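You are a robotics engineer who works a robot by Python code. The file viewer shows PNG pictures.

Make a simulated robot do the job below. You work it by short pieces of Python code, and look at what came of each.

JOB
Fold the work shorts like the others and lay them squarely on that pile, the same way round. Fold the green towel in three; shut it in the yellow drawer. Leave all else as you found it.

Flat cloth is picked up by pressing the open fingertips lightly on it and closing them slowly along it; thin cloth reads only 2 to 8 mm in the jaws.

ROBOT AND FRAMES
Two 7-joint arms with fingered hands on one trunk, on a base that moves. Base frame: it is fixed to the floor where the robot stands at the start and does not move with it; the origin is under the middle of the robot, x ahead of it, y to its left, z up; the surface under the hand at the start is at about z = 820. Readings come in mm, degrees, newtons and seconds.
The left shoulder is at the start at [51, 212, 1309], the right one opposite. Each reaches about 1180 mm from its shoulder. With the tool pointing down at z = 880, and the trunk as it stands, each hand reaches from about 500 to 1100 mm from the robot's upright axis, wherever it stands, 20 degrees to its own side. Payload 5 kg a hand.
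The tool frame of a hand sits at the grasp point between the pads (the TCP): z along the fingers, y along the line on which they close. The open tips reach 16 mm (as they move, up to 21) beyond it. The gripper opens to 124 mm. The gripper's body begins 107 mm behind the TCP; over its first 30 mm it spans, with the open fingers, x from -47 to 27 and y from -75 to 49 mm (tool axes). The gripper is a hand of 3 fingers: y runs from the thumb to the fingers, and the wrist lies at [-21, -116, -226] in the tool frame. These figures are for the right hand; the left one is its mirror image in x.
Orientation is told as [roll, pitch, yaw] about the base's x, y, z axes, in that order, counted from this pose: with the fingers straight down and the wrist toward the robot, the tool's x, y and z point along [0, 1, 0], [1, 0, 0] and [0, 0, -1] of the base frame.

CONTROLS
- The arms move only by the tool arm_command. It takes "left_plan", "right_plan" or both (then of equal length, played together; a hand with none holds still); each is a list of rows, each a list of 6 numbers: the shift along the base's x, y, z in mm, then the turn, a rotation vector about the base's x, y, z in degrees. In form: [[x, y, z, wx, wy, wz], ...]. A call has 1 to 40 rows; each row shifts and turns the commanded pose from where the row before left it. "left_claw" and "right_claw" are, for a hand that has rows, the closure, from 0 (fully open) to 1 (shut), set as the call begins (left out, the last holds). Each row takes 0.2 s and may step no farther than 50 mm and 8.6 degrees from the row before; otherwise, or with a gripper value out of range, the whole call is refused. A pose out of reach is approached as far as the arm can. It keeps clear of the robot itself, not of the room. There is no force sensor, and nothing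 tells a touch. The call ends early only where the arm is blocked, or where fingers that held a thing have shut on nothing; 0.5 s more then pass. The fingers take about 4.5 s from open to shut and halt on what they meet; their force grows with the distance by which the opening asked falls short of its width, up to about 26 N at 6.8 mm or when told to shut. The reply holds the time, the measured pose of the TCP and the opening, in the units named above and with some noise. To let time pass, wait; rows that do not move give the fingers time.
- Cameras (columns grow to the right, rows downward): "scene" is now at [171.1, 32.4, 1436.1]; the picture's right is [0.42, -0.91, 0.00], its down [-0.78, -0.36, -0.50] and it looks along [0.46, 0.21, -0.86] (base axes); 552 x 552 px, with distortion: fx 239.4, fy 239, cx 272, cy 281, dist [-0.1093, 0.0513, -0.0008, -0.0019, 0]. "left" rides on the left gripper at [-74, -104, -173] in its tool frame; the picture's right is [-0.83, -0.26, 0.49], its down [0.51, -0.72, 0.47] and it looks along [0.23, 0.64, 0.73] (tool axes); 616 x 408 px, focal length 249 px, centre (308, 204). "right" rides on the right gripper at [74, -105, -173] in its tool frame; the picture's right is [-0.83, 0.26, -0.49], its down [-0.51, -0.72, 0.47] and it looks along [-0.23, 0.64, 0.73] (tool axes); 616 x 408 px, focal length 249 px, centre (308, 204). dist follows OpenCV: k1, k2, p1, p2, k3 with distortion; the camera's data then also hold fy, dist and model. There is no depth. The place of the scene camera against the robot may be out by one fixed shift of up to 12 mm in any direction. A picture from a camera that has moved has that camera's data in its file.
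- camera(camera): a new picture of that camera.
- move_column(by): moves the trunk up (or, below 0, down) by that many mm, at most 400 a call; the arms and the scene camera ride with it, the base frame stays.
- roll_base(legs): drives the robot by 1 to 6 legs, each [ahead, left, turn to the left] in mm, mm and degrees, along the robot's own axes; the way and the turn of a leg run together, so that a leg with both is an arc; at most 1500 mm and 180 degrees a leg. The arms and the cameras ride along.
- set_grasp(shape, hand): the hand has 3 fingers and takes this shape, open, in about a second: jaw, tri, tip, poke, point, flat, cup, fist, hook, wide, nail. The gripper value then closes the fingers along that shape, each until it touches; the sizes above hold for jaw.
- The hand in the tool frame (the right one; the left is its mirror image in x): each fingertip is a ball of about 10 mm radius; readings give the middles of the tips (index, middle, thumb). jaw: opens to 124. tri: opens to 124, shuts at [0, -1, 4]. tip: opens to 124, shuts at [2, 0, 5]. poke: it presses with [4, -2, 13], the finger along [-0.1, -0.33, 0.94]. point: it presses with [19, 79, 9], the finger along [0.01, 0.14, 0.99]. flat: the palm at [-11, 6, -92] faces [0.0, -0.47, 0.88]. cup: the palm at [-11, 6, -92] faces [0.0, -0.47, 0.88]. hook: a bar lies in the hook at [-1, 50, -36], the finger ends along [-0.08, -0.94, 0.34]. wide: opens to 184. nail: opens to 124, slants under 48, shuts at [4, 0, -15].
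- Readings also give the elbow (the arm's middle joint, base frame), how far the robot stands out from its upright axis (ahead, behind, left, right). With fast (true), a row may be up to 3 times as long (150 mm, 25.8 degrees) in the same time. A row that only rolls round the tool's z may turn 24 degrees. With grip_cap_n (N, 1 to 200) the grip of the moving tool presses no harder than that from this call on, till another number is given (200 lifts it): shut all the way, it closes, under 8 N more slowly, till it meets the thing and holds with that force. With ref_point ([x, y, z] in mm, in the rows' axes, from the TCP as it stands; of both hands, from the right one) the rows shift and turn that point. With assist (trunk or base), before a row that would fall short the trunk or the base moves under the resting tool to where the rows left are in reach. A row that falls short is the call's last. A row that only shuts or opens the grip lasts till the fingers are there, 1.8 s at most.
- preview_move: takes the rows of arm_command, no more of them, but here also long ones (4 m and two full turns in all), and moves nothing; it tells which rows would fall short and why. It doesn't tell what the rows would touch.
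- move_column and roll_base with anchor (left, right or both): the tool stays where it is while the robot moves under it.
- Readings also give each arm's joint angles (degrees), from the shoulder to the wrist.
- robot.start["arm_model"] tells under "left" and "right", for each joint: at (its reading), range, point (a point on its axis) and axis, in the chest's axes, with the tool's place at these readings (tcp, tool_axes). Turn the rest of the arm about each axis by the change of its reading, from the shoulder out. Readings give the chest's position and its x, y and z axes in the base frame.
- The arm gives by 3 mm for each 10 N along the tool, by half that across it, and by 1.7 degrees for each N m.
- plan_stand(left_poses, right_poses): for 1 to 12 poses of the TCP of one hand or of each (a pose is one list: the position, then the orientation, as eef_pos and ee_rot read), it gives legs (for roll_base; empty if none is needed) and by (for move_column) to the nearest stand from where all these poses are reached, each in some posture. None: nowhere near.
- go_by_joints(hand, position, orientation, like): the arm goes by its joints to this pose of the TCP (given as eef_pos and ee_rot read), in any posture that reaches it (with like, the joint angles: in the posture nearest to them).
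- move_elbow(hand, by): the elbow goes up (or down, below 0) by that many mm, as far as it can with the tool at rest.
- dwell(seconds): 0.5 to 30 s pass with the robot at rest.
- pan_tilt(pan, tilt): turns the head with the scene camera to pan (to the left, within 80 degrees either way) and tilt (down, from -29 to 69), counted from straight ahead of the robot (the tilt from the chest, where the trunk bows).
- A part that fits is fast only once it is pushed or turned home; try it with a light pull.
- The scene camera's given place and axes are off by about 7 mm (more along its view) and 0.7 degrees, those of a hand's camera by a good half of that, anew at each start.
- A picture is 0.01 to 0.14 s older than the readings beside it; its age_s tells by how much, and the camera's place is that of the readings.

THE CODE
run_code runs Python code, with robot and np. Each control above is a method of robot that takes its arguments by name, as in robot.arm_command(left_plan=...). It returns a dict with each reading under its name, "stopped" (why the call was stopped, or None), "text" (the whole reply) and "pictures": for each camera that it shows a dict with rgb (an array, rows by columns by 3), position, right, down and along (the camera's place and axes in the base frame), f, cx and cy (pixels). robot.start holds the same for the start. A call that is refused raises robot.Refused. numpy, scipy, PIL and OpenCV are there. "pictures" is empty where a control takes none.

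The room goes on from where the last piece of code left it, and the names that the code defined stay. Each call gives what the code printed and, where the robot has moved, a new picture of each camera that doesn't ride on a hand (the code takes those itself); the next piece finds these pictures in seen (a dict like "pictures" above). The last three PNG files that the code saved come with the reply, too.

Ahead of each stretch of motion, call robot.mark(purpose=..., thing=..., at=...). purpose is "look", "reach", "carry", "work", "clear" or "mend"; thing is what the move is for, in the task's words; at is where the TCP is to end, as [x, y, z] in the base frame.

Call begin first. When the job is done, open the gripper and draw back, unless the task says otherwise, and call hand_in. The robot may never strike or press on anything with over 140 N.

Request:
begin()

```text
The code runs in /workdir/runs/start0.
time_s: 0.0
left_eef_pos: [383.1, 339.8, 833.6]
left_ee_rot: [0.2, 0.1, 0.0]
left_grip_width: 123.5
left_shape: jaw
left_fingertips: [[-9.9, 70.5, 3.7], [16.0, 71.0, 4.9], [0.3, -72.5, 1.5]]
left_joint angles: [-11.6, 22.4, 17.5, 142.9, 25.0, -76.2, 8.0]
left_elbow: [-150.1, 404.1, 917.9]
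right_eef_pos: [821.5, 8.1, 867.7]
right_ee_rot: [-0.2, 0.2, 0.1]
right_grip_width: 123.7
right_shape: jaw
right_fingertips: [[9.1, 71.0, 4.3], [-16.3, 71.9, 4.9], [-0.2, -72.0, 2.4]]
right_joint angles: [82.1, 24.2, -75.8, 86.8, 31.9, -72.6, 64.2]
right_elbow: [453.1, -375.9, 1106.2]
trunk travel left (down, up): [-497.0, 67.0]
robot x, y, heading: [2.1, 1.1, -0.3]
stands out: [920.0, 260.0, 480.0, 460.0]
chest position: [31.9, -0.0, 1316.3]
chest axes: [[0.9396, 0.0, -0.3424], [0.0, 1.0, 0.0], [0.3424, 0.0, 0.9396]]
head pan, tilt: [24.9, 59.8]
at 0 s; pictures: scene
```

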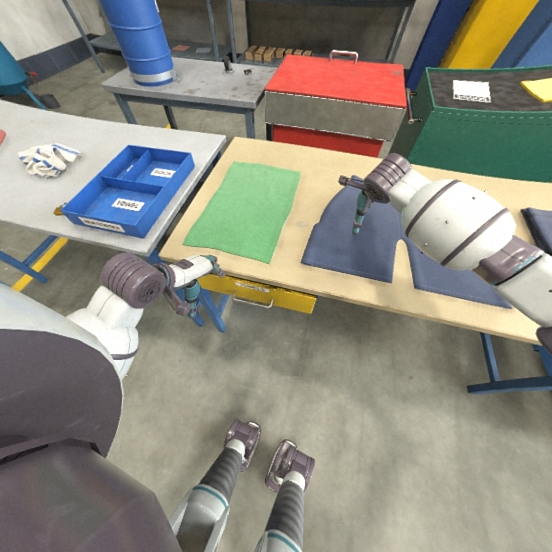

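```python
import numpy as np, cv2
from PIL import Image
print(robot.start.keys())
for k,v in robot.start.items():
    if k not in('pictures',): print(k, v)
print({k:(v if k!='rgb' else v.shape) for k,v in robot.start['pictures']['scene'].items()})
def save(p,name,scale=2,crop=None):
    im=p['rgb'] if isinstance(p,dict) else p
    if crop: im=im[crop[1]:crop[3],crop[0]:crop[2]]
    im=cv2.resize(im,None,fx=scale,fy=scale,interpolation=cv2.INTER_CUBIC)
    Image.fromarray(im).save(name)
save(robot.start['pictures']['scene'],'s0.png',2)
L=robot.camera(camera='left'); R=robot.camera(camera='right')
save(L['pictures']['left'],'l.png',2); save(R['pictures']['right'],'r.png',2)
```

```text
dict_keys(['stopped', 'text', 'time_s', 'left_eef_pos', 'left_ee_rot', 'left_grip_width', 'left_shape', 'left_fingertips', 'left_joint angles', 'left_elbow', 'right_eef_pos', 'right_ee_rot', 'right_grip_width', 'right_shape', 'right_fingertips', 'right_joint angles', 'right_elbow', 'trunk travel left (down, up)', 'robot x, y, heading', 'stands out', 'chest position', 'chest axes', 'head pan, tilt', 'pictures', 'arm_model'])
stopped None
text time_s: 0.0
left_eef_pos: [383.1, 339.8, 833.6]
left_ee_rot: [0.2, 0.1, 0.0]
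left_grip_width: 123.5
left_shape: jaw
left_fingertips: [[-9.9, 70.5, 3.7], [16.0, 71.0, 4.9], [0.3, -72.5, 1.5]]
left_joint angles: [-11.6, 22.4, 17.5, 142.9, 25.0, -76.2, 8.0]
left_elbow: [-150.1, 404.1, 917.9]
right_eef_pos: [821.5, 8.1, 867.7]
right_ee_rot: [-0.2, 0.2, 0.1]
right_grip_width: 123.7
right_shape: jaw
right_fingertips: [[9.1, 71.0, 4.3], [-16.3, 71.9, 4.9], [-0.2, -72.0, 2.4]]
right_joint angles: [82.1, 24.2, -75.8, 86.8, 31.9, -72.6, 64.2]
right_elbow: [453.1, -375.9, 1106.2]
trunk travel left (down, up): [-497.0, 67.0]
robot x, y, heading: [2.1, 1.1, -0.3]
stands out: [920.0, 260.0, 480.0, 460.0]
chest position: [31.9, -0.0, 1316.3]
chest axes: [[0.9396, 0.0, -0.3424], [0.0, 1.0, 0.0], [0.3424, 0.0, 0.9396]]
head pan, tilt: [24.9, 59.8]
time_s 0.0
left_eef_pos [383.1, 339.8, 833.6]
left_ee_rot [0.2, 0.1, 0.0]
left_grip_width 123.5
left_shape jaw
left_fingertips [[-9.9, 70.5, 3.7], [16.0, 71.0, 4.9], [0.3, -72.5, 1.5]]
left_joint angles [-11.6, 22.4, 17.5, 142.9, 25.0, -76.2, 8.0]
left_elbow [-150.1, 404.1, 917.9]
right_eef_pos [821.5, 8.1, 867.7]
right_ee_rot [-0.2, 0.2, 0.1]
right_grip_width 123.7
right_shape jaw
right_fingertips [[9.1, 71.0, 4.3], [-16.3, 71.9, 4.9], [-0.2, -72.0, 2.4]]
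right_joint angles [82.1, 24.2, -75.8, 86.8, 31.9, -72.6, 64.2]
right_elbow [453.1, -375.9, 1106.2]
trunk travel left (down, up) [-497.0, 67.0]
robot x, y, heading [2.1, 1.1, -0.3]
stands out [920.0, 260.0, 480.0, 460.0]
chest position [31.9, -0.0, 1316.3]
chest axes [[0.9396, 0.0, -0.3424], [0.0, 1.0, 0.0], [0.3424, 0.0, 0.9396]]
head pan, tilt [24.9, 59.8]
arm_model {'left': {'at': [-11.59, 22.4, 17.49, 142.87, 24.97, -76.16, 8.0], 'range': [[-66.0, 170.0], [-23.0, 147.0], [-147.0, 147.0], [2.0, 144.0], [-164.0, 164.0], [-115.0, 115.0], [-172.0, 172.0]], 'point': [[20.0, 127.9, 0.0], [20.0, 211.7, 0.0], [-6.7, 266.4, -130.0], [-34.5, 404.0, -436.1], [91.5, 401.0, -362.8], [309.5, 360.1, -160.3], [355.5, 360.3, -190.4]], 'axis': [[0.0, -1.0, 0.0], [0.9796, 0.0, -0.2009], [0.1858, -0.3811, 0.9057], [0.2214, -0.8818, -0.4164], [-0.7259, 0.1361, -0.6742], [-0.0741, -0.99, -0.1201], [-0.8376, -0.0036, 0.5463]], 'slides': [False, False, False, False, False, False, False], 'tcp': [495.1, 339.8, -333.1], 'tool_axes': [[-0.002, 1.0, 0.0036], [0.9404, 0.0006, 0.3401], [0.3401, 0.004, -0.9404]]}, 'right': {'at': [82.09, 24.16, -75.81, 86.76, 31.86, -72.64, 64.22], 'range': [[-66.0, 170.0], [-23.0, 147.0], [-147.0, 147.0], [2.0, 144.0], [-164.0, 164.0], [-115.0, 115.0], [-172.0, 172.0]], 'point': [[20.0, -128.0, 0.0], [20.0, -211.7, 0.0], [149.7, -270.5, -18.0], [467.7, -375.8, -53.3], [566.6, -270.7, -32.6], [709.9, -12.4, 21.7], [755.9, -12.6, -8.4]], 'axis': [[0.0, -1.0, 0.0], [-0.1376, 0.0, -0.9905], [0.9037, -0.4093, -0.1256], [0.034, -0.2237, 0.9741], [0.4771, 0.86, 0.1809], [0.4924, -0.432, 0.7556], [0.8371, -0.0025, -0.547]], 'slides': [False, False, False, False, False, False, False], 'tcp': [895.3, 8.1, -151.3], 'tool_axes': [[0.0003, 1.0, -0.0041], [0.9407, 0.0011, 0.3394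], [0.3394, -0.0039, -0.9406]]}}
{'position': array([ 171.1,   32.4, 1436.1]), 'right': array([ 0.4205, -0.9073,  0.    ]), 'down': array([-0.784 , -0.3634, -0.5032]), 'along': array([ 0.4566,  0.2116, -0.8642]), 'f': 239.4, 'cx': 272.0, 'cy': 281.0, 'fy': 239.0, 'dist': array([-0.1093,  0.0513, -0.0008, -0.0019,  0.    ]), 'model': 'radial', 'age_s': 0.131, 'rgb': (552, 552, 3)}
at 0 s; pictures: s0.png, l.png, r.png
```

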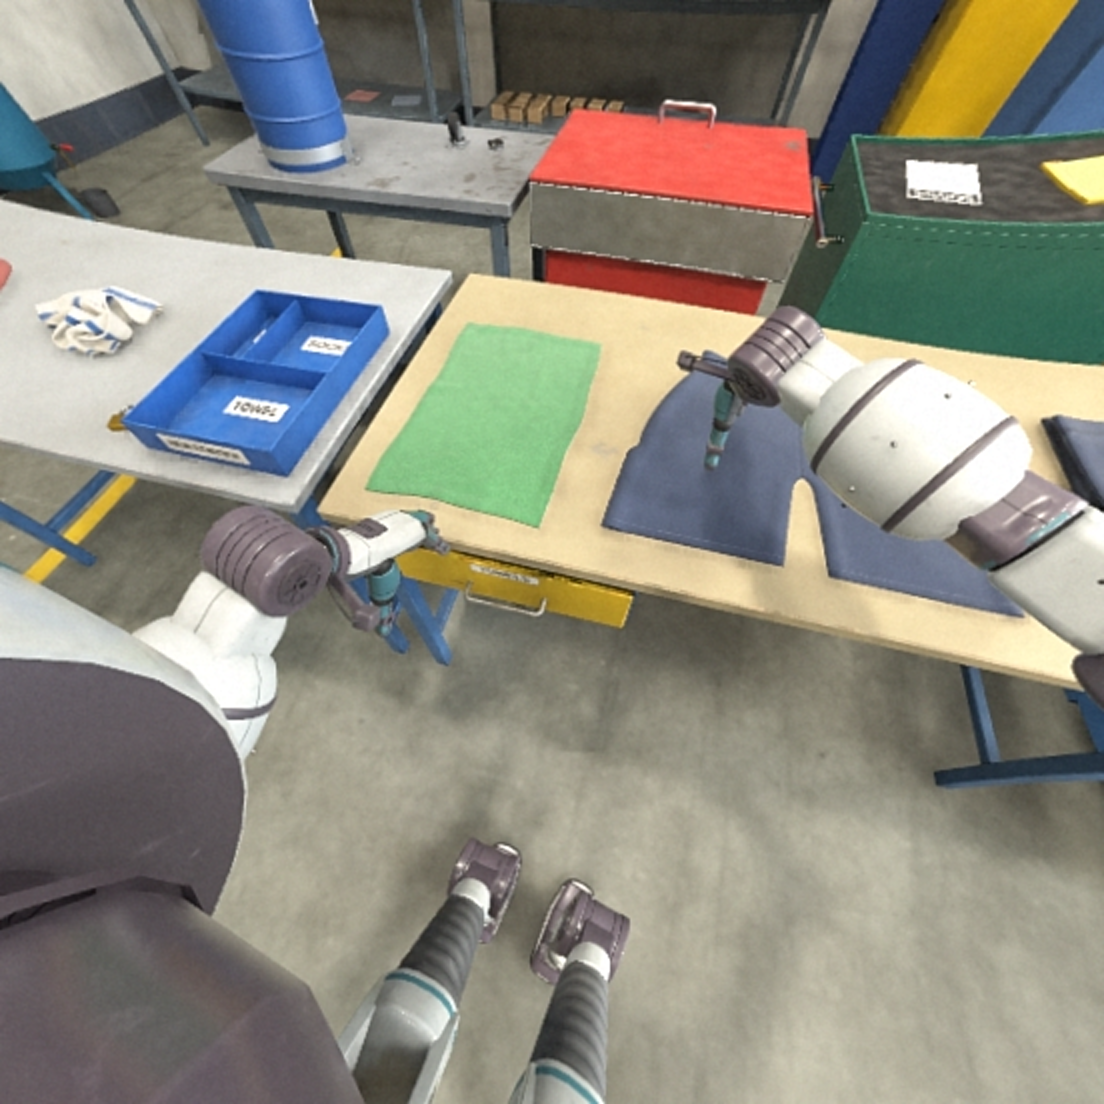

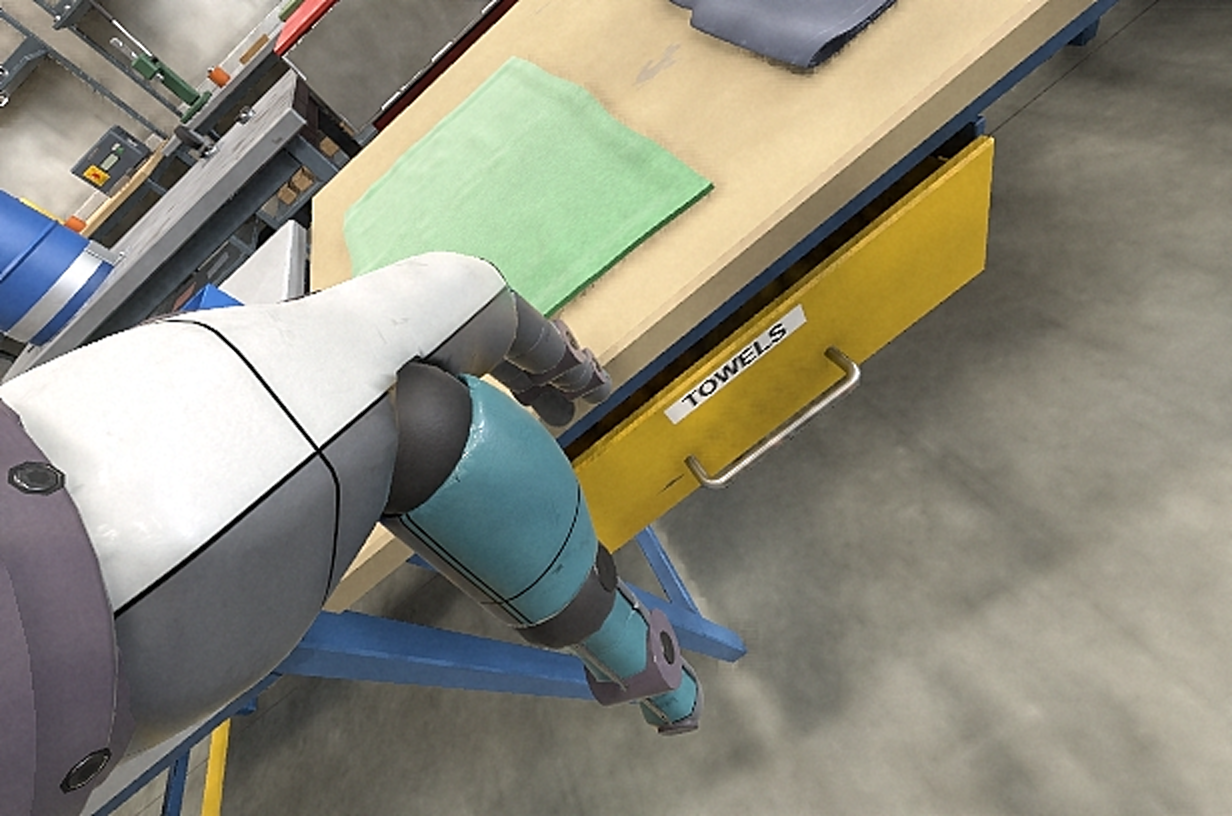

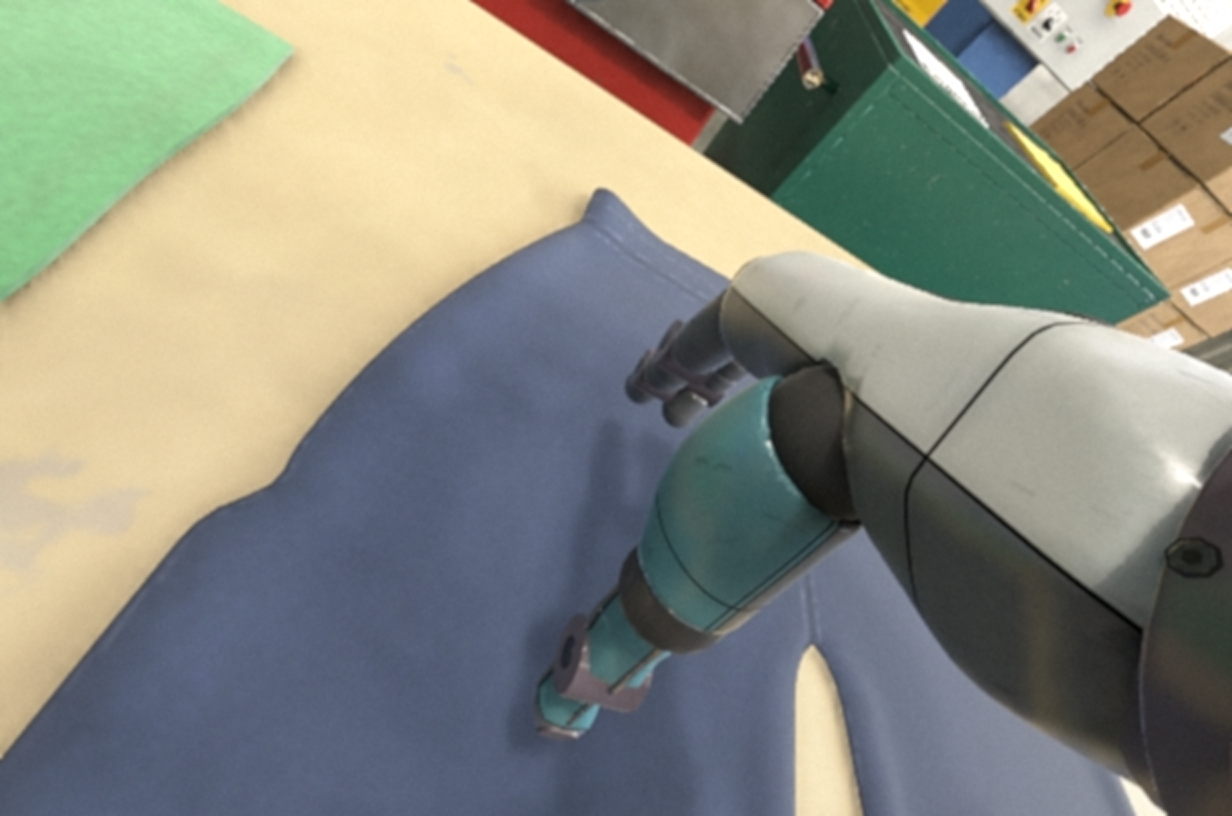

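```python
S0=robot.start['pictures']['scene']; L0=L['pictures']['left']; R0=R['pictures']['right']
robot.mark(purpose="look",thing="pile of folded shorts",at=[821,8,868])
r=robot.pan_tilt(pan=-28,tilt=45)
print(r['text'])
S1=robot.camera(camera='scene')['pictures']['scene']
save(S1,'s1.png',2)
```

```text
time_s: 1.6
left_eef_pos: [383.1, 339.8, 833.6]
left_ee_rot: [0.2, 0.1, 0.0]
left_grip_width: 123.5
left_shape: jaw
left_fingertips: [[-9.9, 70.5, 3.7], [16.0, 71.0, 4.9], [0.3, -72.5, 1.5]]
left_joint angles: [-11.6, 22.4, 17.5, 142.9, 25.0, -76.2, 8.0]
left_elbow: [-150.1, 404.1, 917.9]
right_eef_pos: [821.5, 8.1, 867.7]
right_ee_rot: [-0.2, 0.2, 0.1]
right_grip_width: 123.7
right_shape: jaw
right_fingertips: [[9.1, 71.0, 4.3], [-16.3, 71.9, 4.9], [-0.2, -72.0, 2.4]]
right_joint angles: [82.1, 24.2, -75.8, 86.8, 31.9, -72.6, 64.2]
right_elbow: [453.1, -375.9, 1106.2]
trunk travel left (down, up): [-497.0, 67.0]
robot x, y, heading: [2.1, 1.1, -0.3]
stands out: [920.0, 260.0, 480.0, 460.0]
chest position: [31.9, -0.0, 1316.3]
chest axes: [[0.9396, 0.0, -0.3424], [0.0, 1.0, 0.0], [0.3424, 0.0, 0.9396]]
head pan, tilt: [-28.0, 45.0]
at 2 s; pictures: scene, s1.png
```

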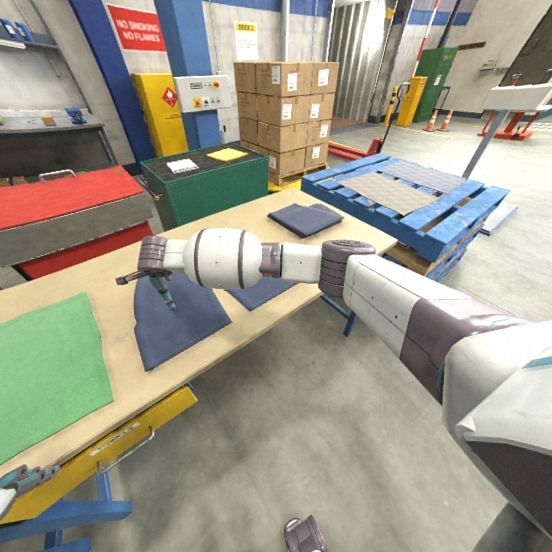

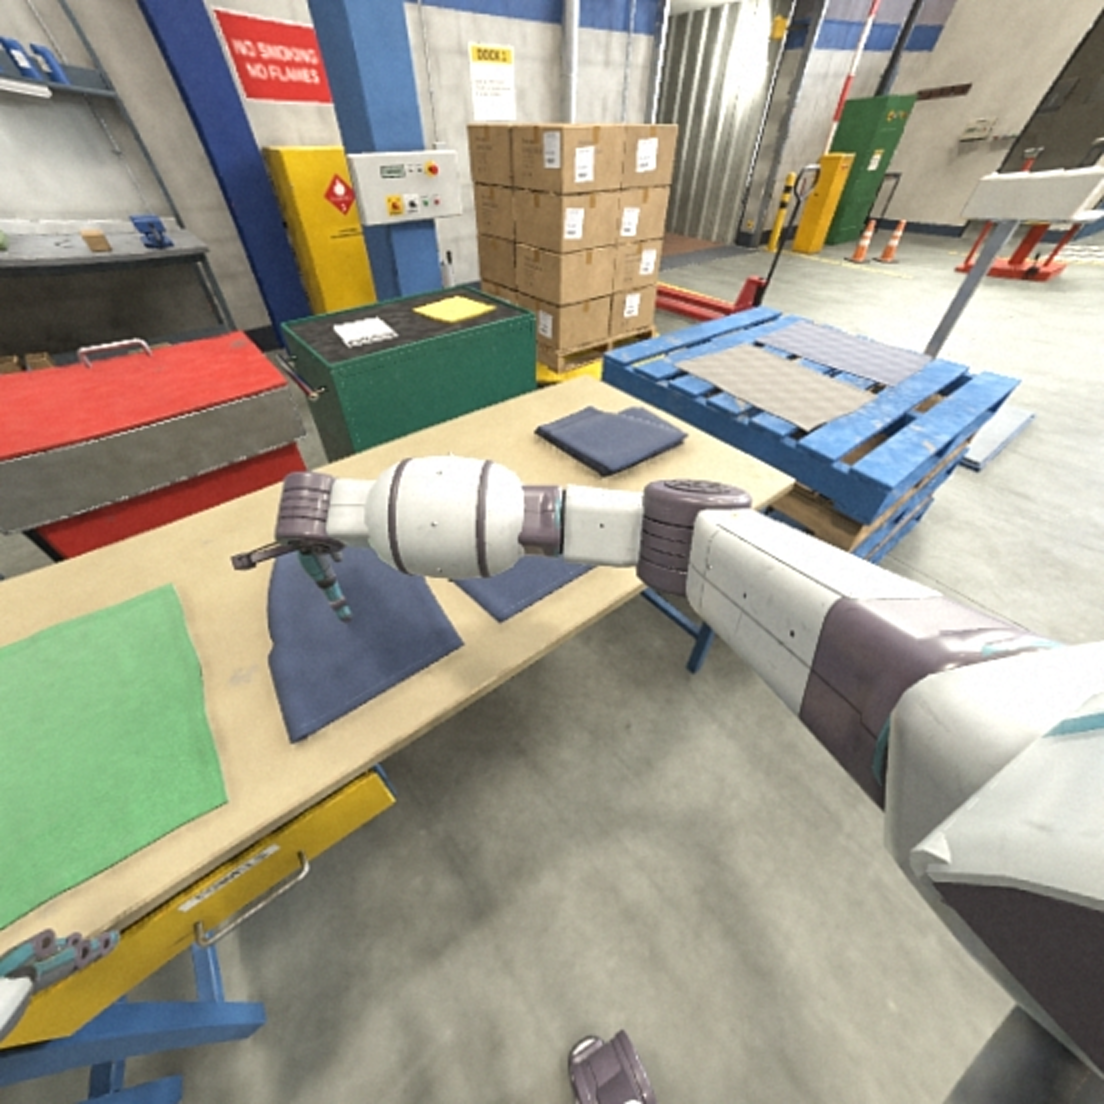

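```python
def Kd(p):
    K=np.array([[p['f'],0,p['cx']],[0,p.get('fy',p['f']),p['cy']],[0,0,1.]])
    return K,np.array(p.get('dist',np.zeros(5)),float)
def Rm(p): return np.array([p['right'],p['down'],p['along']],float)
def proj(p,X):
    X=np.atleast_2d(np.array(X,float)); K,d=Kd(p)
    c=(X-p['position'])@Rm(p).T
    z=np.maximum(c[:,2],1e-3)
    x=c[:,0]/z;y=c[:,1]/z;r2=x*x+y*y
    k1,k2,p1,p2,k3=d
    f=1+k1*r2+k2*r2**2+k3*r2**3
    xd=x*f+2*p1*x*y+p2*(r2+2*x*x); yd=y*f+p1*(r2+2*y*y)+2*p2*x*y
    uv=np.c_[K[0,0]*xd+K[0,2],K[1,1]*yd+K[1,2]]
    uv[c[:,2]<=1]=-1e4
    return uv
def ray(p,uv):
    K,d=Kd(p); uv=np.atleast_2d(np.array(uv,float))
    n=cv2.undistortPointsIter(uv.reshape(-1,1,2),K,d,None,None,(cv2.TERM_CRITERIA_COUNT|cv2.TERM_CRITERIA_EPS,50,1e-9)).reshape(-1,2)
    v=np.c_[n,np.ones(len(n))]@Rm(p)
    return v/np.linalg.norm(v,axis=1,keepdims=True)
def onz(p,uv,z=820):
    v=ray(p,uv); t=(z-p['position'][2])/v[:,2]
    return p['position']+v*t[:,None]
def tri(obs):
    A=np.zeros((3,3));b=np.zeros(3)
    for p,uv in obs:
        v=ray(p,uv)[0];M=np.eye(3)-np.outer(v,v);A+=M;b+=M@p['position']
    X=np.linalg.solve(A,b)
    return X,[np.round(proj(p,X)[0]-uv,1) for p,uv in obs]
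def ortho(p,name,xr=(450,1300),yr=(-1100,700),z=820,s=0.8,grid=100):
    H=int((xr[1]-xr[0])*s);W=int((yr[1]-yr[0])*s)
    xs=xr[1]-np.arange(H)/s; ys=yr[1]-np.arange(W)/s
    X,Y=np.meshgrid(xs,ys,indexing='ij')
    uv=proj(p,np.c_[X.ravel(),Y.ravel(),np.full(X.size,z)]).astype(np.float32)
    im=cv2.remap(p['rgb'],uv[:,0].reshape(H,W),uv[:,1].reshape(H,W),cv2.INTER_CUBIC)
    raw=im.copy()
    if grid:
        ov=im.copy()
        for x in range(int(np.ceil(xr[0]/grid))*grid,int(xr[1])+1,grid):
            r_=int((xr[1]-x)*s);cv2.line(ov,(0,r_),(W,r_),(255,255,255),1)
        for y in range(int(np.ceil(yr[0]/grid))*grid,int(yr[1])+1,grid):
            c_=int((yr[1]-y)*s);cv2.line(ov,(c_,0),(c_,H),(255,255,255),1)
        im=cv2.addWeighted(im,0.7,ov,0.3,0)
        for x in range(int(np.ceil(xr[0]/grid))*grid,int(xr[1])+1,grid):
            r_=int((xr[1]-x)*s);cv2.putText(im,str(x),(2,r_-2),0,0.4,(255,0,0),1)
        for y in range(int(np.ceil(yr[0]/grid))*grid,int(yr[1])+1,grid):
            c_=int((yr[1]-y)*s);cv2.putText(im,str(y),(c_+2,12),0,0.4,(255,0,0),1)
    if name: Image.fromarray(im).save(name)
    return raw
ortho(S0,'o0.png');ortho(S1,'o1.png')
save(S1,'c.png',8,(255,180,365,260))
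```

```text
at 2 s; pictures: o0.png, o1.png, c.png
```

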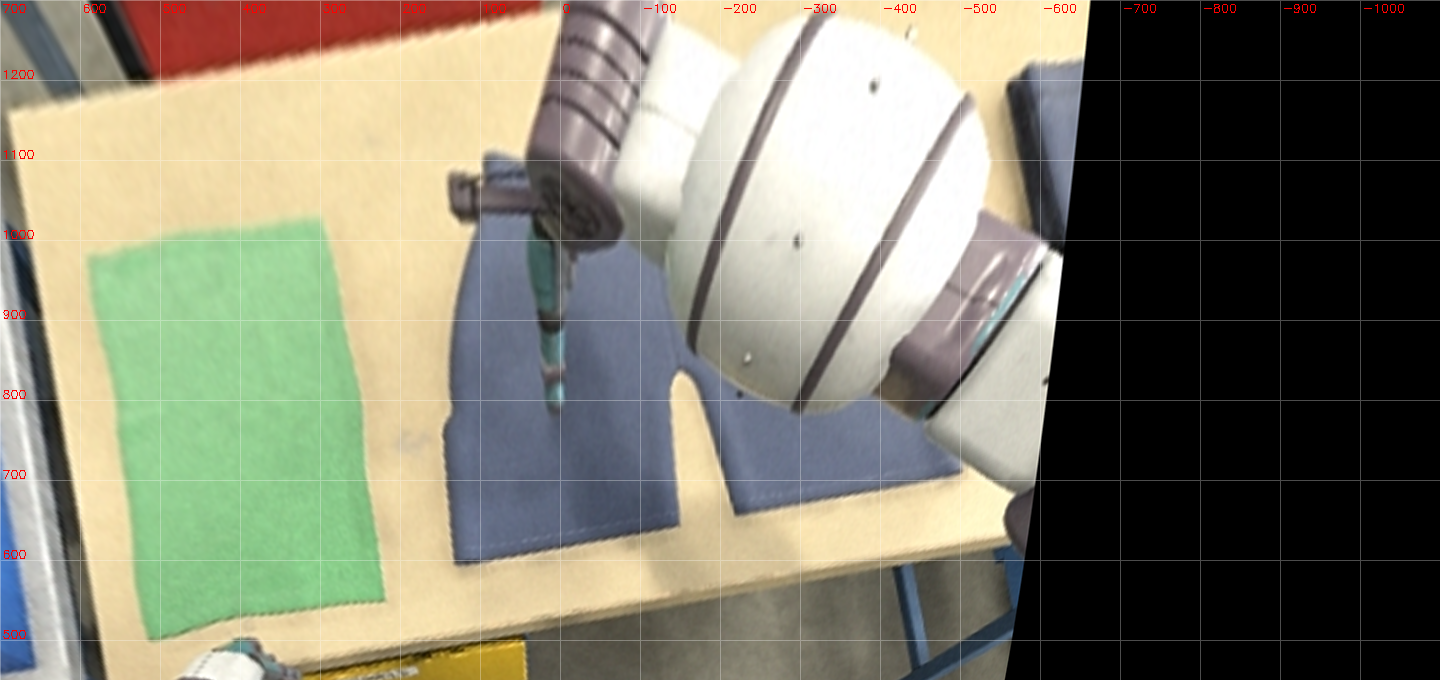

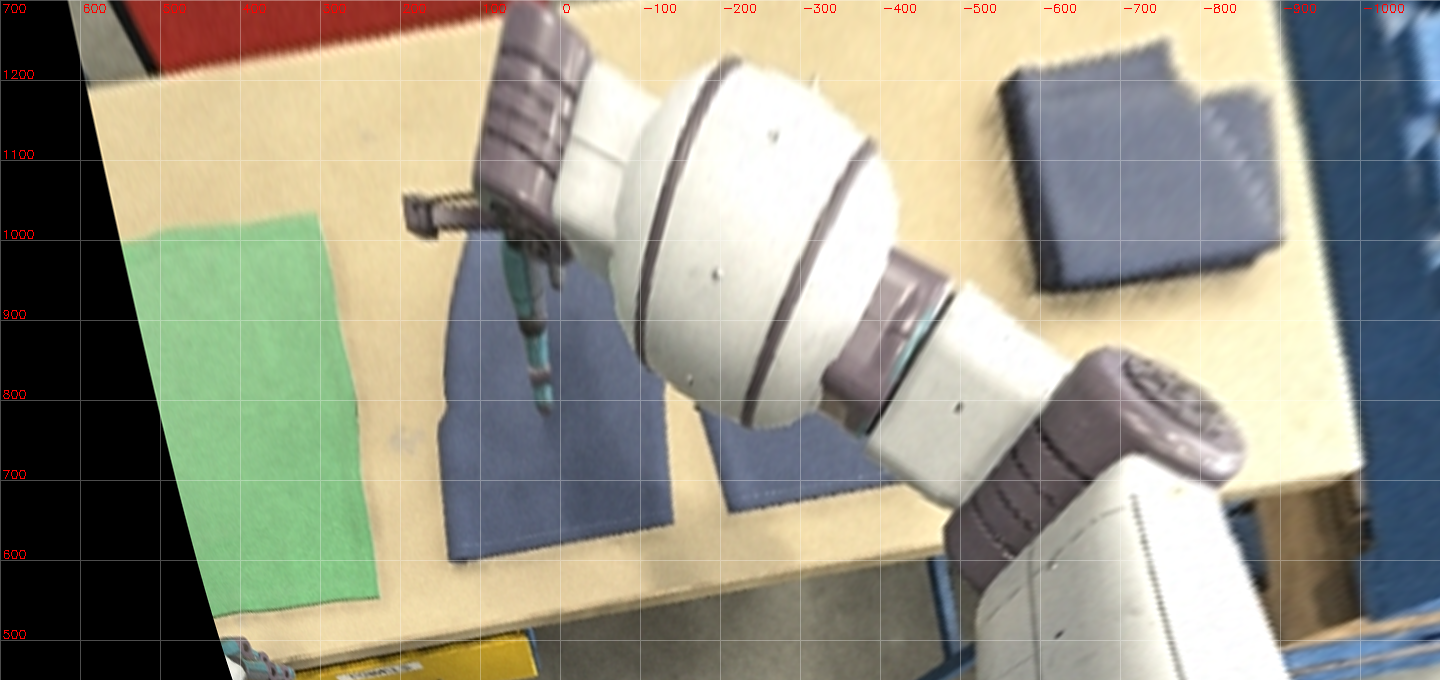

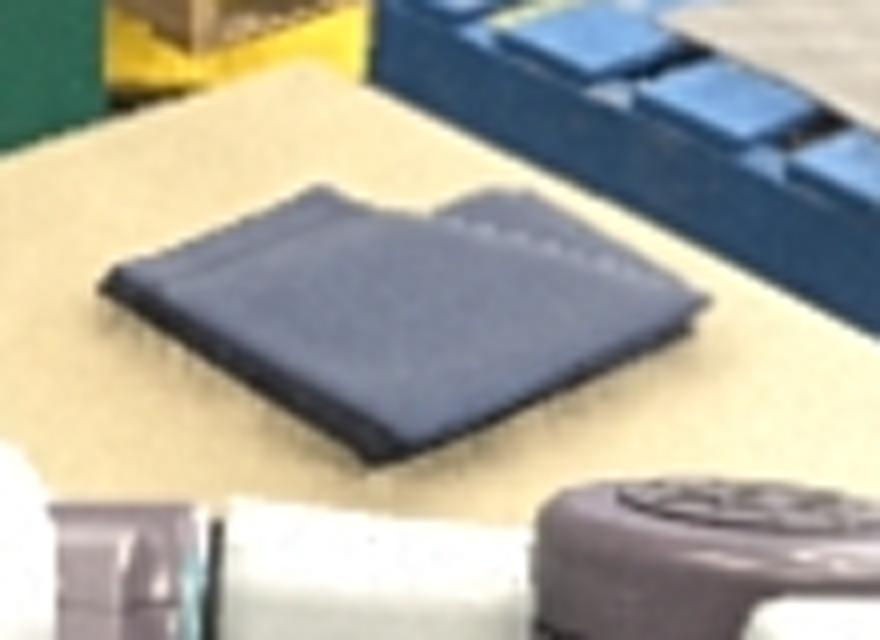

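```python
np.set_printoptions(precision=1,suppress=True,linewidth=150)
def h(u,v,s=2): return np.array([(u+0.5)/s-0.5,(v+0.5)/s-0.5])
print('towel NR',tri([(L0,h(713,186)),(S0,h(538,527)),(S1,h(227,802))]))
print('towel FR',tri([(L0,h(517,57)),(R0,h(293,49)),(S0,h(600,345)),(S1,h(172,584))]))
print('crotch',tri([(R0,h(812,645)),(S0,h(803,478))]))
print('waistL',tri([(R0,h(602,188)),(S0,h(706,351))]))
print('hemL',tri([(L0,h(810,66)),(S0,h(602,527)),(S1,h(291,742))]))
print('drawer TR',tri([(L0,h(992,138)),(S0,h(634,596))]))
print('drawer BR',tri([(L0,h(985,268)),(S0,h(622,628)),(S1,h(396,800))]))
print('handle R',tri([(L0,h(855,375)),(S0,h(541,612)),(S1,h(305,873))]))
print('handle L',tri([(L0,h(712,484)),(S0,h(467,596)),(S1,h(203,943))]))
for p,pts in((S0,[(320,512),(470,274),(700,596),(1070,680)]),(S1,[(795,481),(587,376),(500,676),(200,873)])):
    print(onz(p,[h(*q) for q in pts]))
print(onz(L0,[h(620,348),h(1060,0)]))
ortho(R0,'o0.png',xr=(600,1300),yr=(-400,500),s=1.2);ortho(L0,'o1.png',xr=(400,1200),yr=(-300,600),s=1.2)
save(L0,'c.png',6,(320,0,470,60))
```

```text
towel NR (array([547.7, 220.7, 826.1]), [array([-0.3, -0.5]), array([-0.8, -0.6]), array([ 1.5, -0.1])])
towel FR (array([1024.5,  296.5,  819.6]), [array([-1.6,  0.9]), array([-3.3, -3.7]), array([0.7, 0.1]), array([2. , 0.1])])
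crotch (array([ 832.3, -149. ,  823.1]), [array([ 0.9, -0.5]), array([-0.3,  0.2])])
waistL (array([1083.8,   89.6,  832.9]), [array([-0.3, -0.6]), array([0.1, 0.2])])
hemL (array([593.1, 132.8, 824.9]), [array([ 0.4, -0.6]), array([-1. , -1.5]), array([1.9, 0.5])])
drawer TR (array([552.4,  45.6, 726.2]), [array([1.7, 0.6]), array([-0.1, -0.7])])
drawer BR (array([545.5,  48.8, 607. ]), [array([1.9, 0.6]), array([-0.7, -1.3]), array([ 0.9, -0.1])])
handle R (array([484.5, 191.5, 662.4]), [array([2. , 0.1]), array([-1.8, -0.5]), array([ 1.4, -1.7])])
handle L (array([456.2, 320.4, 673.6]), [array([1.6, 0.1]), array([-1. , -1.2]), array([ 1.4, -0.3])])
[[ 429.6  553.5  820. ]
 [1156.6  687.4  820. ]
 [ 540.3  -45.   820. ]
 [ 629.9 -550.   820. ]]
[[ 712.6 -996.1  820. ]
 [1428.1 -858.3  820. ]
 [ 564.1 -168.7  820. ]
 [ 480.3  259.   820. ]]
[[479.8 311.7 820. ]
 [516.9  47.2 820. ]]
at 2 s; pictures: o0.png, o1.png, c.png
```

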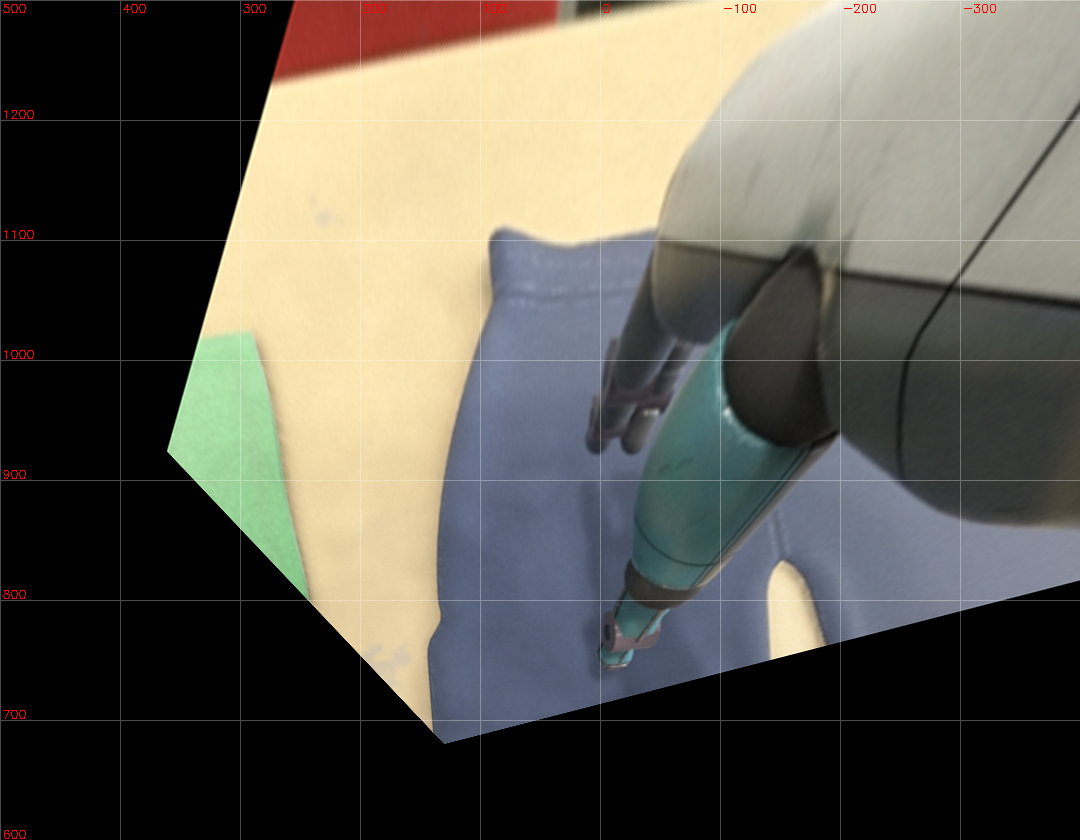

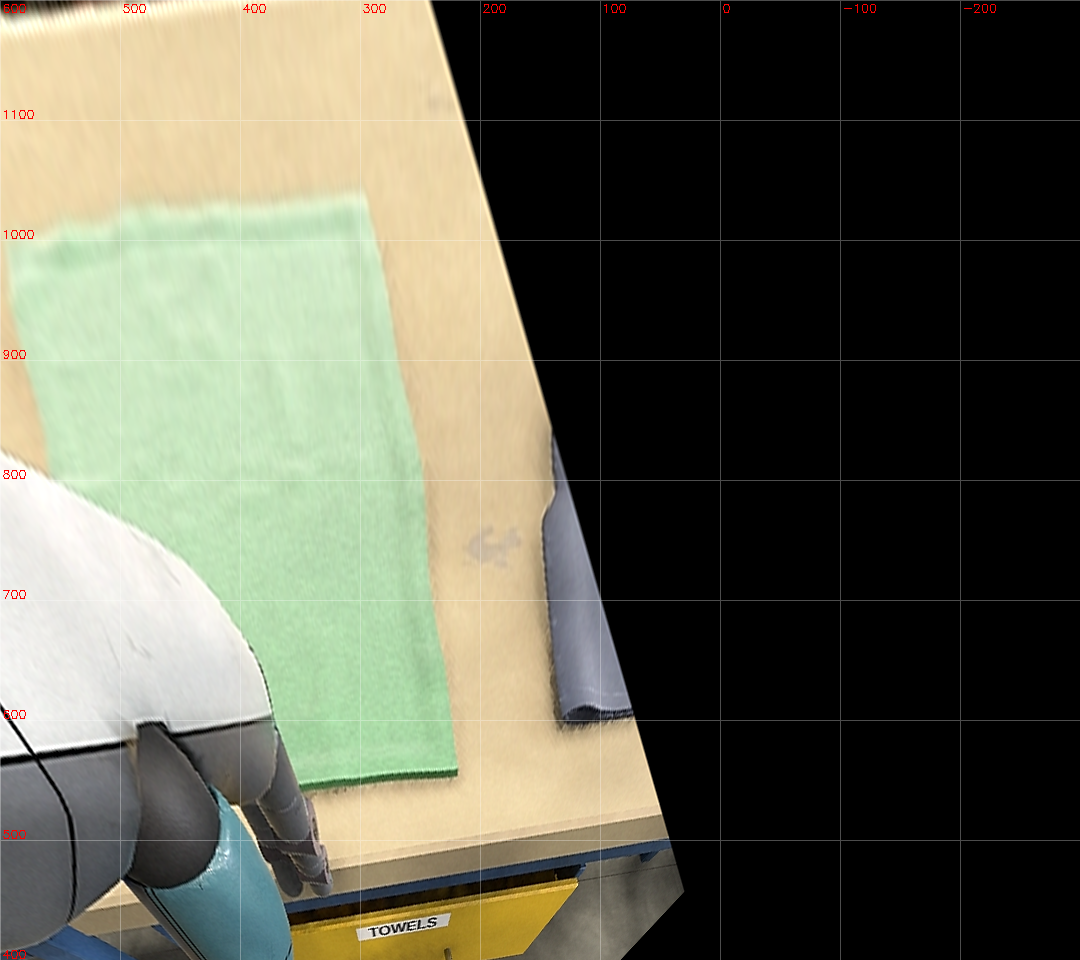

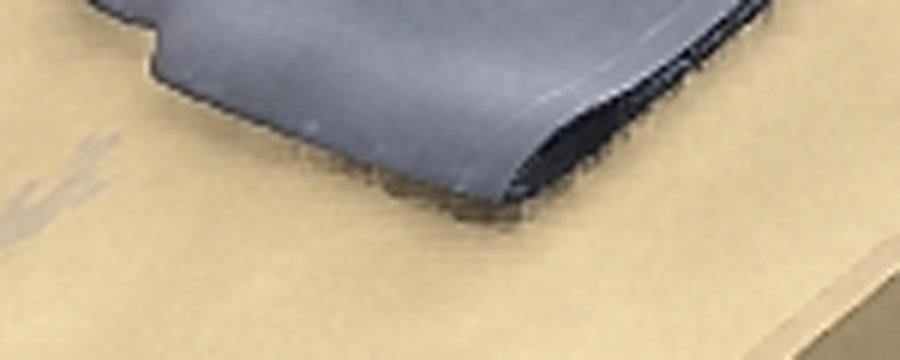

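```python
from scipy.spatial.transform import Rotation as Ro
from scipy.optimize import least_squares
TH=np.radians(10.35)
Rb=Ro.from_euler('z',TH).as_matrix()   # bench->base
def B(u,v,z): return Rb@np.array([u,v,z],float)
def toB(X): return np.array(X,float)@Rb
R0t=np.array([[0,1,0],[1,0,0],[0,0,-1.]]).T
def Rtool(rpy): return Ro.from_euler('xyz',rpy,degrees=True).as_matrix()@R0t
def rpy_of(Rt): return Ro.from_matrix(Rt@R0t.T).as_euler('xyz',degrees=True)
AM=robot.start['arm_model']
def rod(a,t):
    K=np.array([[0,-a[2],a[1]],[a[2],0,-a[0]],[-a[1],a[0],0]]);return np.eye(3)+np.sin(t)*K+(1-np.cos(t))*K@K
MOD={}
for s in('left','right'):
    m=AM[s];ax=np.array(m['axis']);ax/=np.linalg.norm(ax,axis=1,keepdims=True)
    MOD[s]=dict(at=np.array(m['at']),rng=np.array(m['range']),pt=np.array(m['point']),ax=ax,tcp=np.array(m['tcp']),T=Ro.from_matrix(np.array(m['tool_axes']).T).as_matrix())
def fk(s,q):
    m=MOD[s];Rr=np.eye(3);t=np.zeros(3);pts=[];axs=[]
    for i in range(7):
        pts.append(Rr@m['pt'][i]+t);axs.append(Rr@m['ax'][i])
        Ri=rod(m['ax'][i],np.radians(q[i]-m['at'][i]));ti=m['pt'][i]-Ri@m['pt'][i]
        t=Rr@ti+t;Rr=Rr@Ri
    return Rr@m['tcp']+t,Rr@m['T'],np.array(pts),np.array(axs)
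def chest(r): return np.array(r['chest position'],float),np.array(r['chest axes'],float).T
cp,cR=chest(robot.start)
for s in MOD:
    p,T,pts,_=fk(s,MOD[s]['at']);print(s,cR@p+cp,rpy_of(cR@T),(pts@cR.T+cp))
def ik(s,P,Rt,ch,q0,it=60):
    cp,cR=ch;m=MOD[s];Pd=cR.T@(P-cp);Td=cR.T@Rt;q=np.array(q0,float);lo,hi=m['rng'].T;mid=(lo+hi)/2
    for k in range(it):
        p,T,pts,axs=fk(s,q)
        e=np.r_[(Pd-p)/300,Ro.from_matrix(Td@T.T).as_rotvec()]
        J=np.vstack([np.cross(axs,p-pts).T/300,axs.T])
        x=(q-mid)/((hi-lo)/2);g=-x**5*0.08
        Ji=J.T@np.linalg.inv(J@J.T+1e-3*np.eye(6))
        dq=Ji@e+((np.eye(7)-Ji@J)@g if k<it-10 else 0)
        n=np.abs(dq).max()
        if n>0.3:dq*=0.3/n
        q=np.clip(q+np.degrees(dq),lo,hi)
        if n<2e-3 and np.linalg.norm(e)<2e-3:break
    p,T,pts,axs=fk(s,q)
    err=np.linalg.norm(Pd-p)+3*np.degrees(np.linalg.norm(Ro.from_matrix(Td@T.T).as_rotvec()))
    return q,err,pts@cR.T+cp
print('feet',onz(S0,[(243,425),(290,445)],60))
print('knee', tri([(S0,h(490,850)),(S1,h(595,1040))]))
def orthoB(p,name,ur=(450,1300),vr=(-1150,520),z=820,s=0.8,grid=100):
    q=dict(p);q['position']=toB(p['position'])
    for k in('right','down','along'):q[k]=toB(p[k])
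    return ortho(q,name,ur,vr,z,s,grid)
orthoB(S0,'o0.png',z=825);orthoB(S1,'o1.png',ur=(700,1200),vr=(-1150,-650),z=845,s=2,grid=50)
```

```text
left [383.  339.8 833.8] [0.2 0.1 0. ] [[  50.7  127.9 1309.5]
 [  50.7  211.7 1309.5]
 [ -18.9  266.4 1196.4]
 [-149.8  404.   918.4]
 [  -6.3  401.   944.1]
 [ 267.8  360.1 1059.7]
 [ 300.7  360.3 1015.7]]
right [821.3   8.1 867.6] [-0.2  0.2  0.1] [[  50.7 -128.  1309.5]
 [  50.7 -211.7 1309.5]
 [ 166.4 -270.5 1248.1]
 [ 453.1 -375.8 1106.1]
 [ 553.1 -270.7 1091.7]
 [ 706.4  -12.4 1093.6]
 [ 739.3  -12.6 1049.6]]
feet [[  70.2  146.3   60. ]
 [  88.8 -104.4   60. ]]
knee (array([ 217.5,  -13.5, 2032.2]), [array([-10244.8, -10424.8]), array([-10297.2, -10519.8])])
at 2 s; pictures: o0.png, o1.png
```

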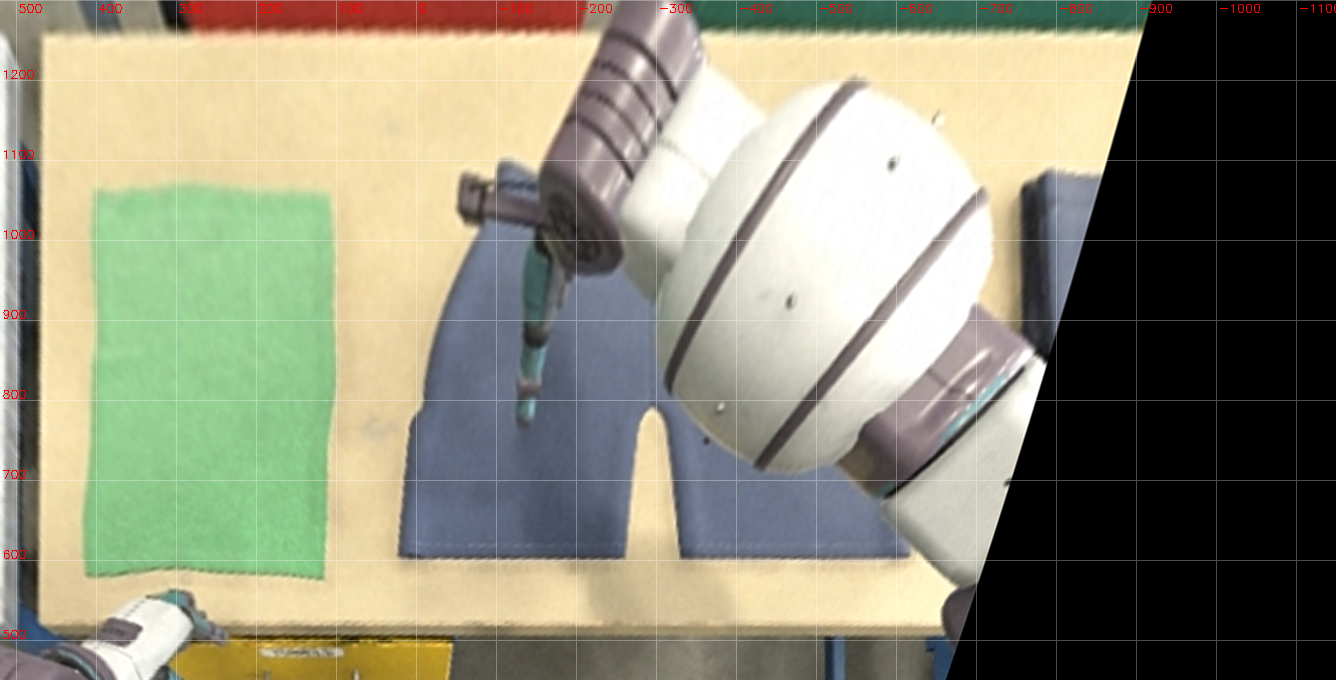

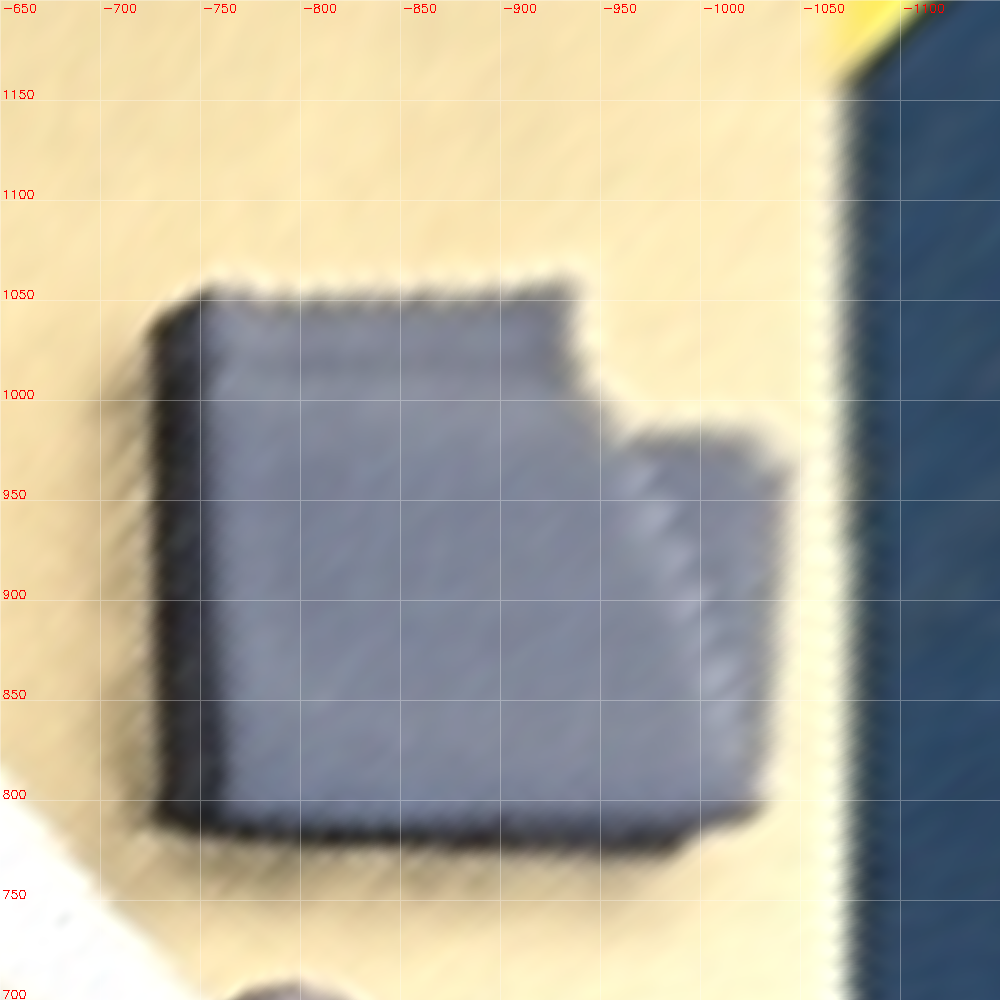

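```python
print('bench foot',toB(onz(S0,[(468,389)],20)),toB(onz(S0,[(221,329)],20)), toB(onz(S1,[h(693,668)],10)))
def RB(yaw,tu=0,tv=0):
    # tool orientation in bench frame: yaw, then tilt about u (tu), about v (tv) -> base matrix
    return Rb@Ro.from_euler('y',tv,degrees=True).as_matrix()@Ro.from_euler('x',tu,degrees=True).as_matrix()@Ro.from_euler('z',yaw,degrees=True).as_matrix()@R0t
def stand_chest(u,v,hd,dz=0,ch=None):
    Rz=Rb@Ro.from_euler('z',hd,degrees=True).as_matrix()
    return B(u,v,0)+Rz@(cp+[0,0,dz]),Rz@cR
def segd(a,b,c,d):
    t=np.linspace(0,1,9)[:,None];P=a+(b-a)*t;Q=c+(d-c)*t
    return np.linalg.norm(P[:,None]-Q[None],axis=2).min()
def caps(s,pts,P,Rt):
    sg=1 if s=='right' else -1
    cam=P+Rt@np.array([74*sg,-105,-173])
    return [(pts[1],pts[3],70),(pts[3],pts[5],70),(pts[5],P+Rt@np.array([0,-20,-110]),50),(P+Rt@np.array([0,-20,-110]),P,40),(cam,cam,25)]
def clear(cl,cr): return min(segd(a[0],a[1],b[0],b[1])-a[2]-b[2] for a in cl for b in cr)
def fold1(t,yl=-90,yr=90,tilt=-25):
    a=np.pi*t
    out=[]
    for u,r_,yaw in((632,305,yl),(1058,180,yr)):
        out.append((B(u,-297+r_*np.cos(a),840+0.8*r_*np.sin(a)),RB(yaw,-tilt*t)))
    return out
res=[]
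for su in(180,260):
  for sv in(-350,-450,-550):
    for hd in(0,15,30):
        ch=stand_chest(su,sv,hd)
        ql=np.array([40,50,-20,110,30,-70,-60.]);qr=MOD['right']['at'].copy()
        E=[];C=[];M=[]
        for t in np.linspace(0,1,7):
            (Pl,Tl),(Pr,Tr)=fold1(t)
            ql,el,pl=ik('left',Pl,Tl,ch,ql);qr,er,pr=ik('right',Pr,Tr,ch,qr)
            E.append(max(el,er));C.append(clear(caps('left',pl,Pl,Tl),caps('right',pr,Pr,Tr)))
            M.append([np.minimum(q-MOD[s]['rng'][:,0],MOD[s]['rng'][:,1]-q).min() for s,q in(('left',ql),('right',qr))])
        print(su,sv,hd,'err',round(max(E),1),'clr',round(min(C)),'marg',np.min(M,axis=0),ql,qr)
print(RB(-90,25)[:,2]@Rb)
```

```text
bench foot [[  561.4 -1054.7    20. ]] [[560.8 426.3  20. ]] [[  567.1 -1061.     10. ]]
180 -350 0 err 27.5 clr -64 marg [10.4 10.8] [ 89.8   2.6 -96.8  98.3  67.2 -73.7   8. ] [ 79.9  15.5 -39.4  26.4 104.1 -83.7 -98. ]
180 -350 15 err 0.0 clr -15 marg [11.  35.1] [ 88.  -12.  -98.6  90.6  68.4 -74.8  -0.1] [ 64.5  36.7 -29.5  49.4 108.1 -79.5 -88.8]
180 -350 30 err 22.8 clr 5 marg [ 0.  36.9] [ 76.9 -23.  -96.2  84.   61.6 -82.9 -11.3] [ 42.6  49.8  -7.2  60.8 110.2 -78.1 -85.9]
180 -450 0 err 1452.4 clr 98 marg [9.5 0. ] [ 86.9  14.9 -94.  109.2  64.4 -76.3   5.7] [ 168.4  -23.   -73.4    2.    88.1 -115.  -172. ]
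180 -450 15 err 5.3 clr 43 marg [17.5 11.5] [ 89.9  -0.3 -99.2 101.7  68.5 -73.7  -0.6] [ 65.4  31.7 -32.3  52.8 105.3 -73.5 -83.6]
180 -450 30 err 0.0 clr 44 marg [ 9.3 43.3] [ 86.  -13.7 -99.6  94.9  68.4 -76.8  -9.4] [ 46.6  45.8 -13.2  64.8 107.  -71.7 -80.1]
180 -550 0 err 1497.3 clr 146 marg [0. 0.] [-66.  147.   62.  119.5  71.6 -53.8  12.3] [ 170.   -23.   -72.3    2.    82.8 -106.5 -172. ]
180 -550 15 err 1565.7 clr 145 marg [18.2  0. ] [ 88.4  11.9 -96.9 110.1  67.3 -75.1  -5. ] [ 170.   -23.   -74.7    2.    78.7 -109.4 -172. ]
180 -550 30 err 0.0 clr 99 marg [20.3 15.1] [  90.3   -2.7 -100.9  103.    71.   -73.6  -11.9] [ 52.2  41.4 -20.6  65.4 104.1 -65.8 -75.5]
260 -350 0 err 4.3 clr 12 marg [ 0.  22.9] [  90.4    1.  -100.9  106.5   64.1  -74.    19. ] [ 67.2  28.  -42.   58.4 108.3 -76.  -84.5]
260 -350 15 err 0.0 clr 16 marg [ 7.  41.5] [  86.1  -11.8 -100.8  100.1   64.   -77.1    9.6] [ 51.3  43.4 -25.4  70.5 109.6 -73.5 -81.1]
260 -350 30 err 0.0 clr -1 marg [ 0.5 43. ] [  76.3  -22.5 -100.4   94.8   59.7  -83.9   -1.4] [ 25.8  52.1   1.2  78.4 112.2 -72.  -80.7]
260 -450 0 err 298.1 clr 87 marg [0.  6.7] [-66.  147.   65.5 124.6  64.2 -60.1  30.8] [ 67.9  22.8 -45.6  60.7 105.6 -69.8 -79.5]
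260 -450 15 err 0.0 clr 68 marg [ 6.2 32.7] [  89.8   -0.3 -102.8  111.3   64.5  -74.4   10. ] [ 54.7  38.8 -31.5  73.1 106.2 -67.  -75.5]
260 -450 30 err 0.0 clr 57 marg [11.1 49.2] [  84.5  -11.9 -102.4  105.6   64.2  -78.6    0.1] [ 33.2  51.4 -11.1  81.8 110.8 -63.1 -75.1]
260 -550 0 err 1528.0 clr 154 marg [0. 0.] [-66.  147.   60.4 128.7  62.8 -56.5  25.4] [ 170.   -23.   -72.4    2.    85.3  -96.9 -172. ]
260 -550 15 err 0.0 clr 125 marg [ 7.  15.8] [  87.1   12.9 -100.   120.    62.3  -76.8    4.5] [ 59.2  33.4 -38.4  72.6 103.2 -61.  -70.8]
260 -550 30 err 0.0 clr 115 marg [14.6 41.9] [  89.4   -0.6 -103.7  113.9   66.2  -74.8   -2.4] [ 42.3  48.4 -22.8  82.3 107.5 -56.2 -69.3]
[-0.   0.4 -0.9]
at 2 s; pictures: none, as the robot has not moved
```

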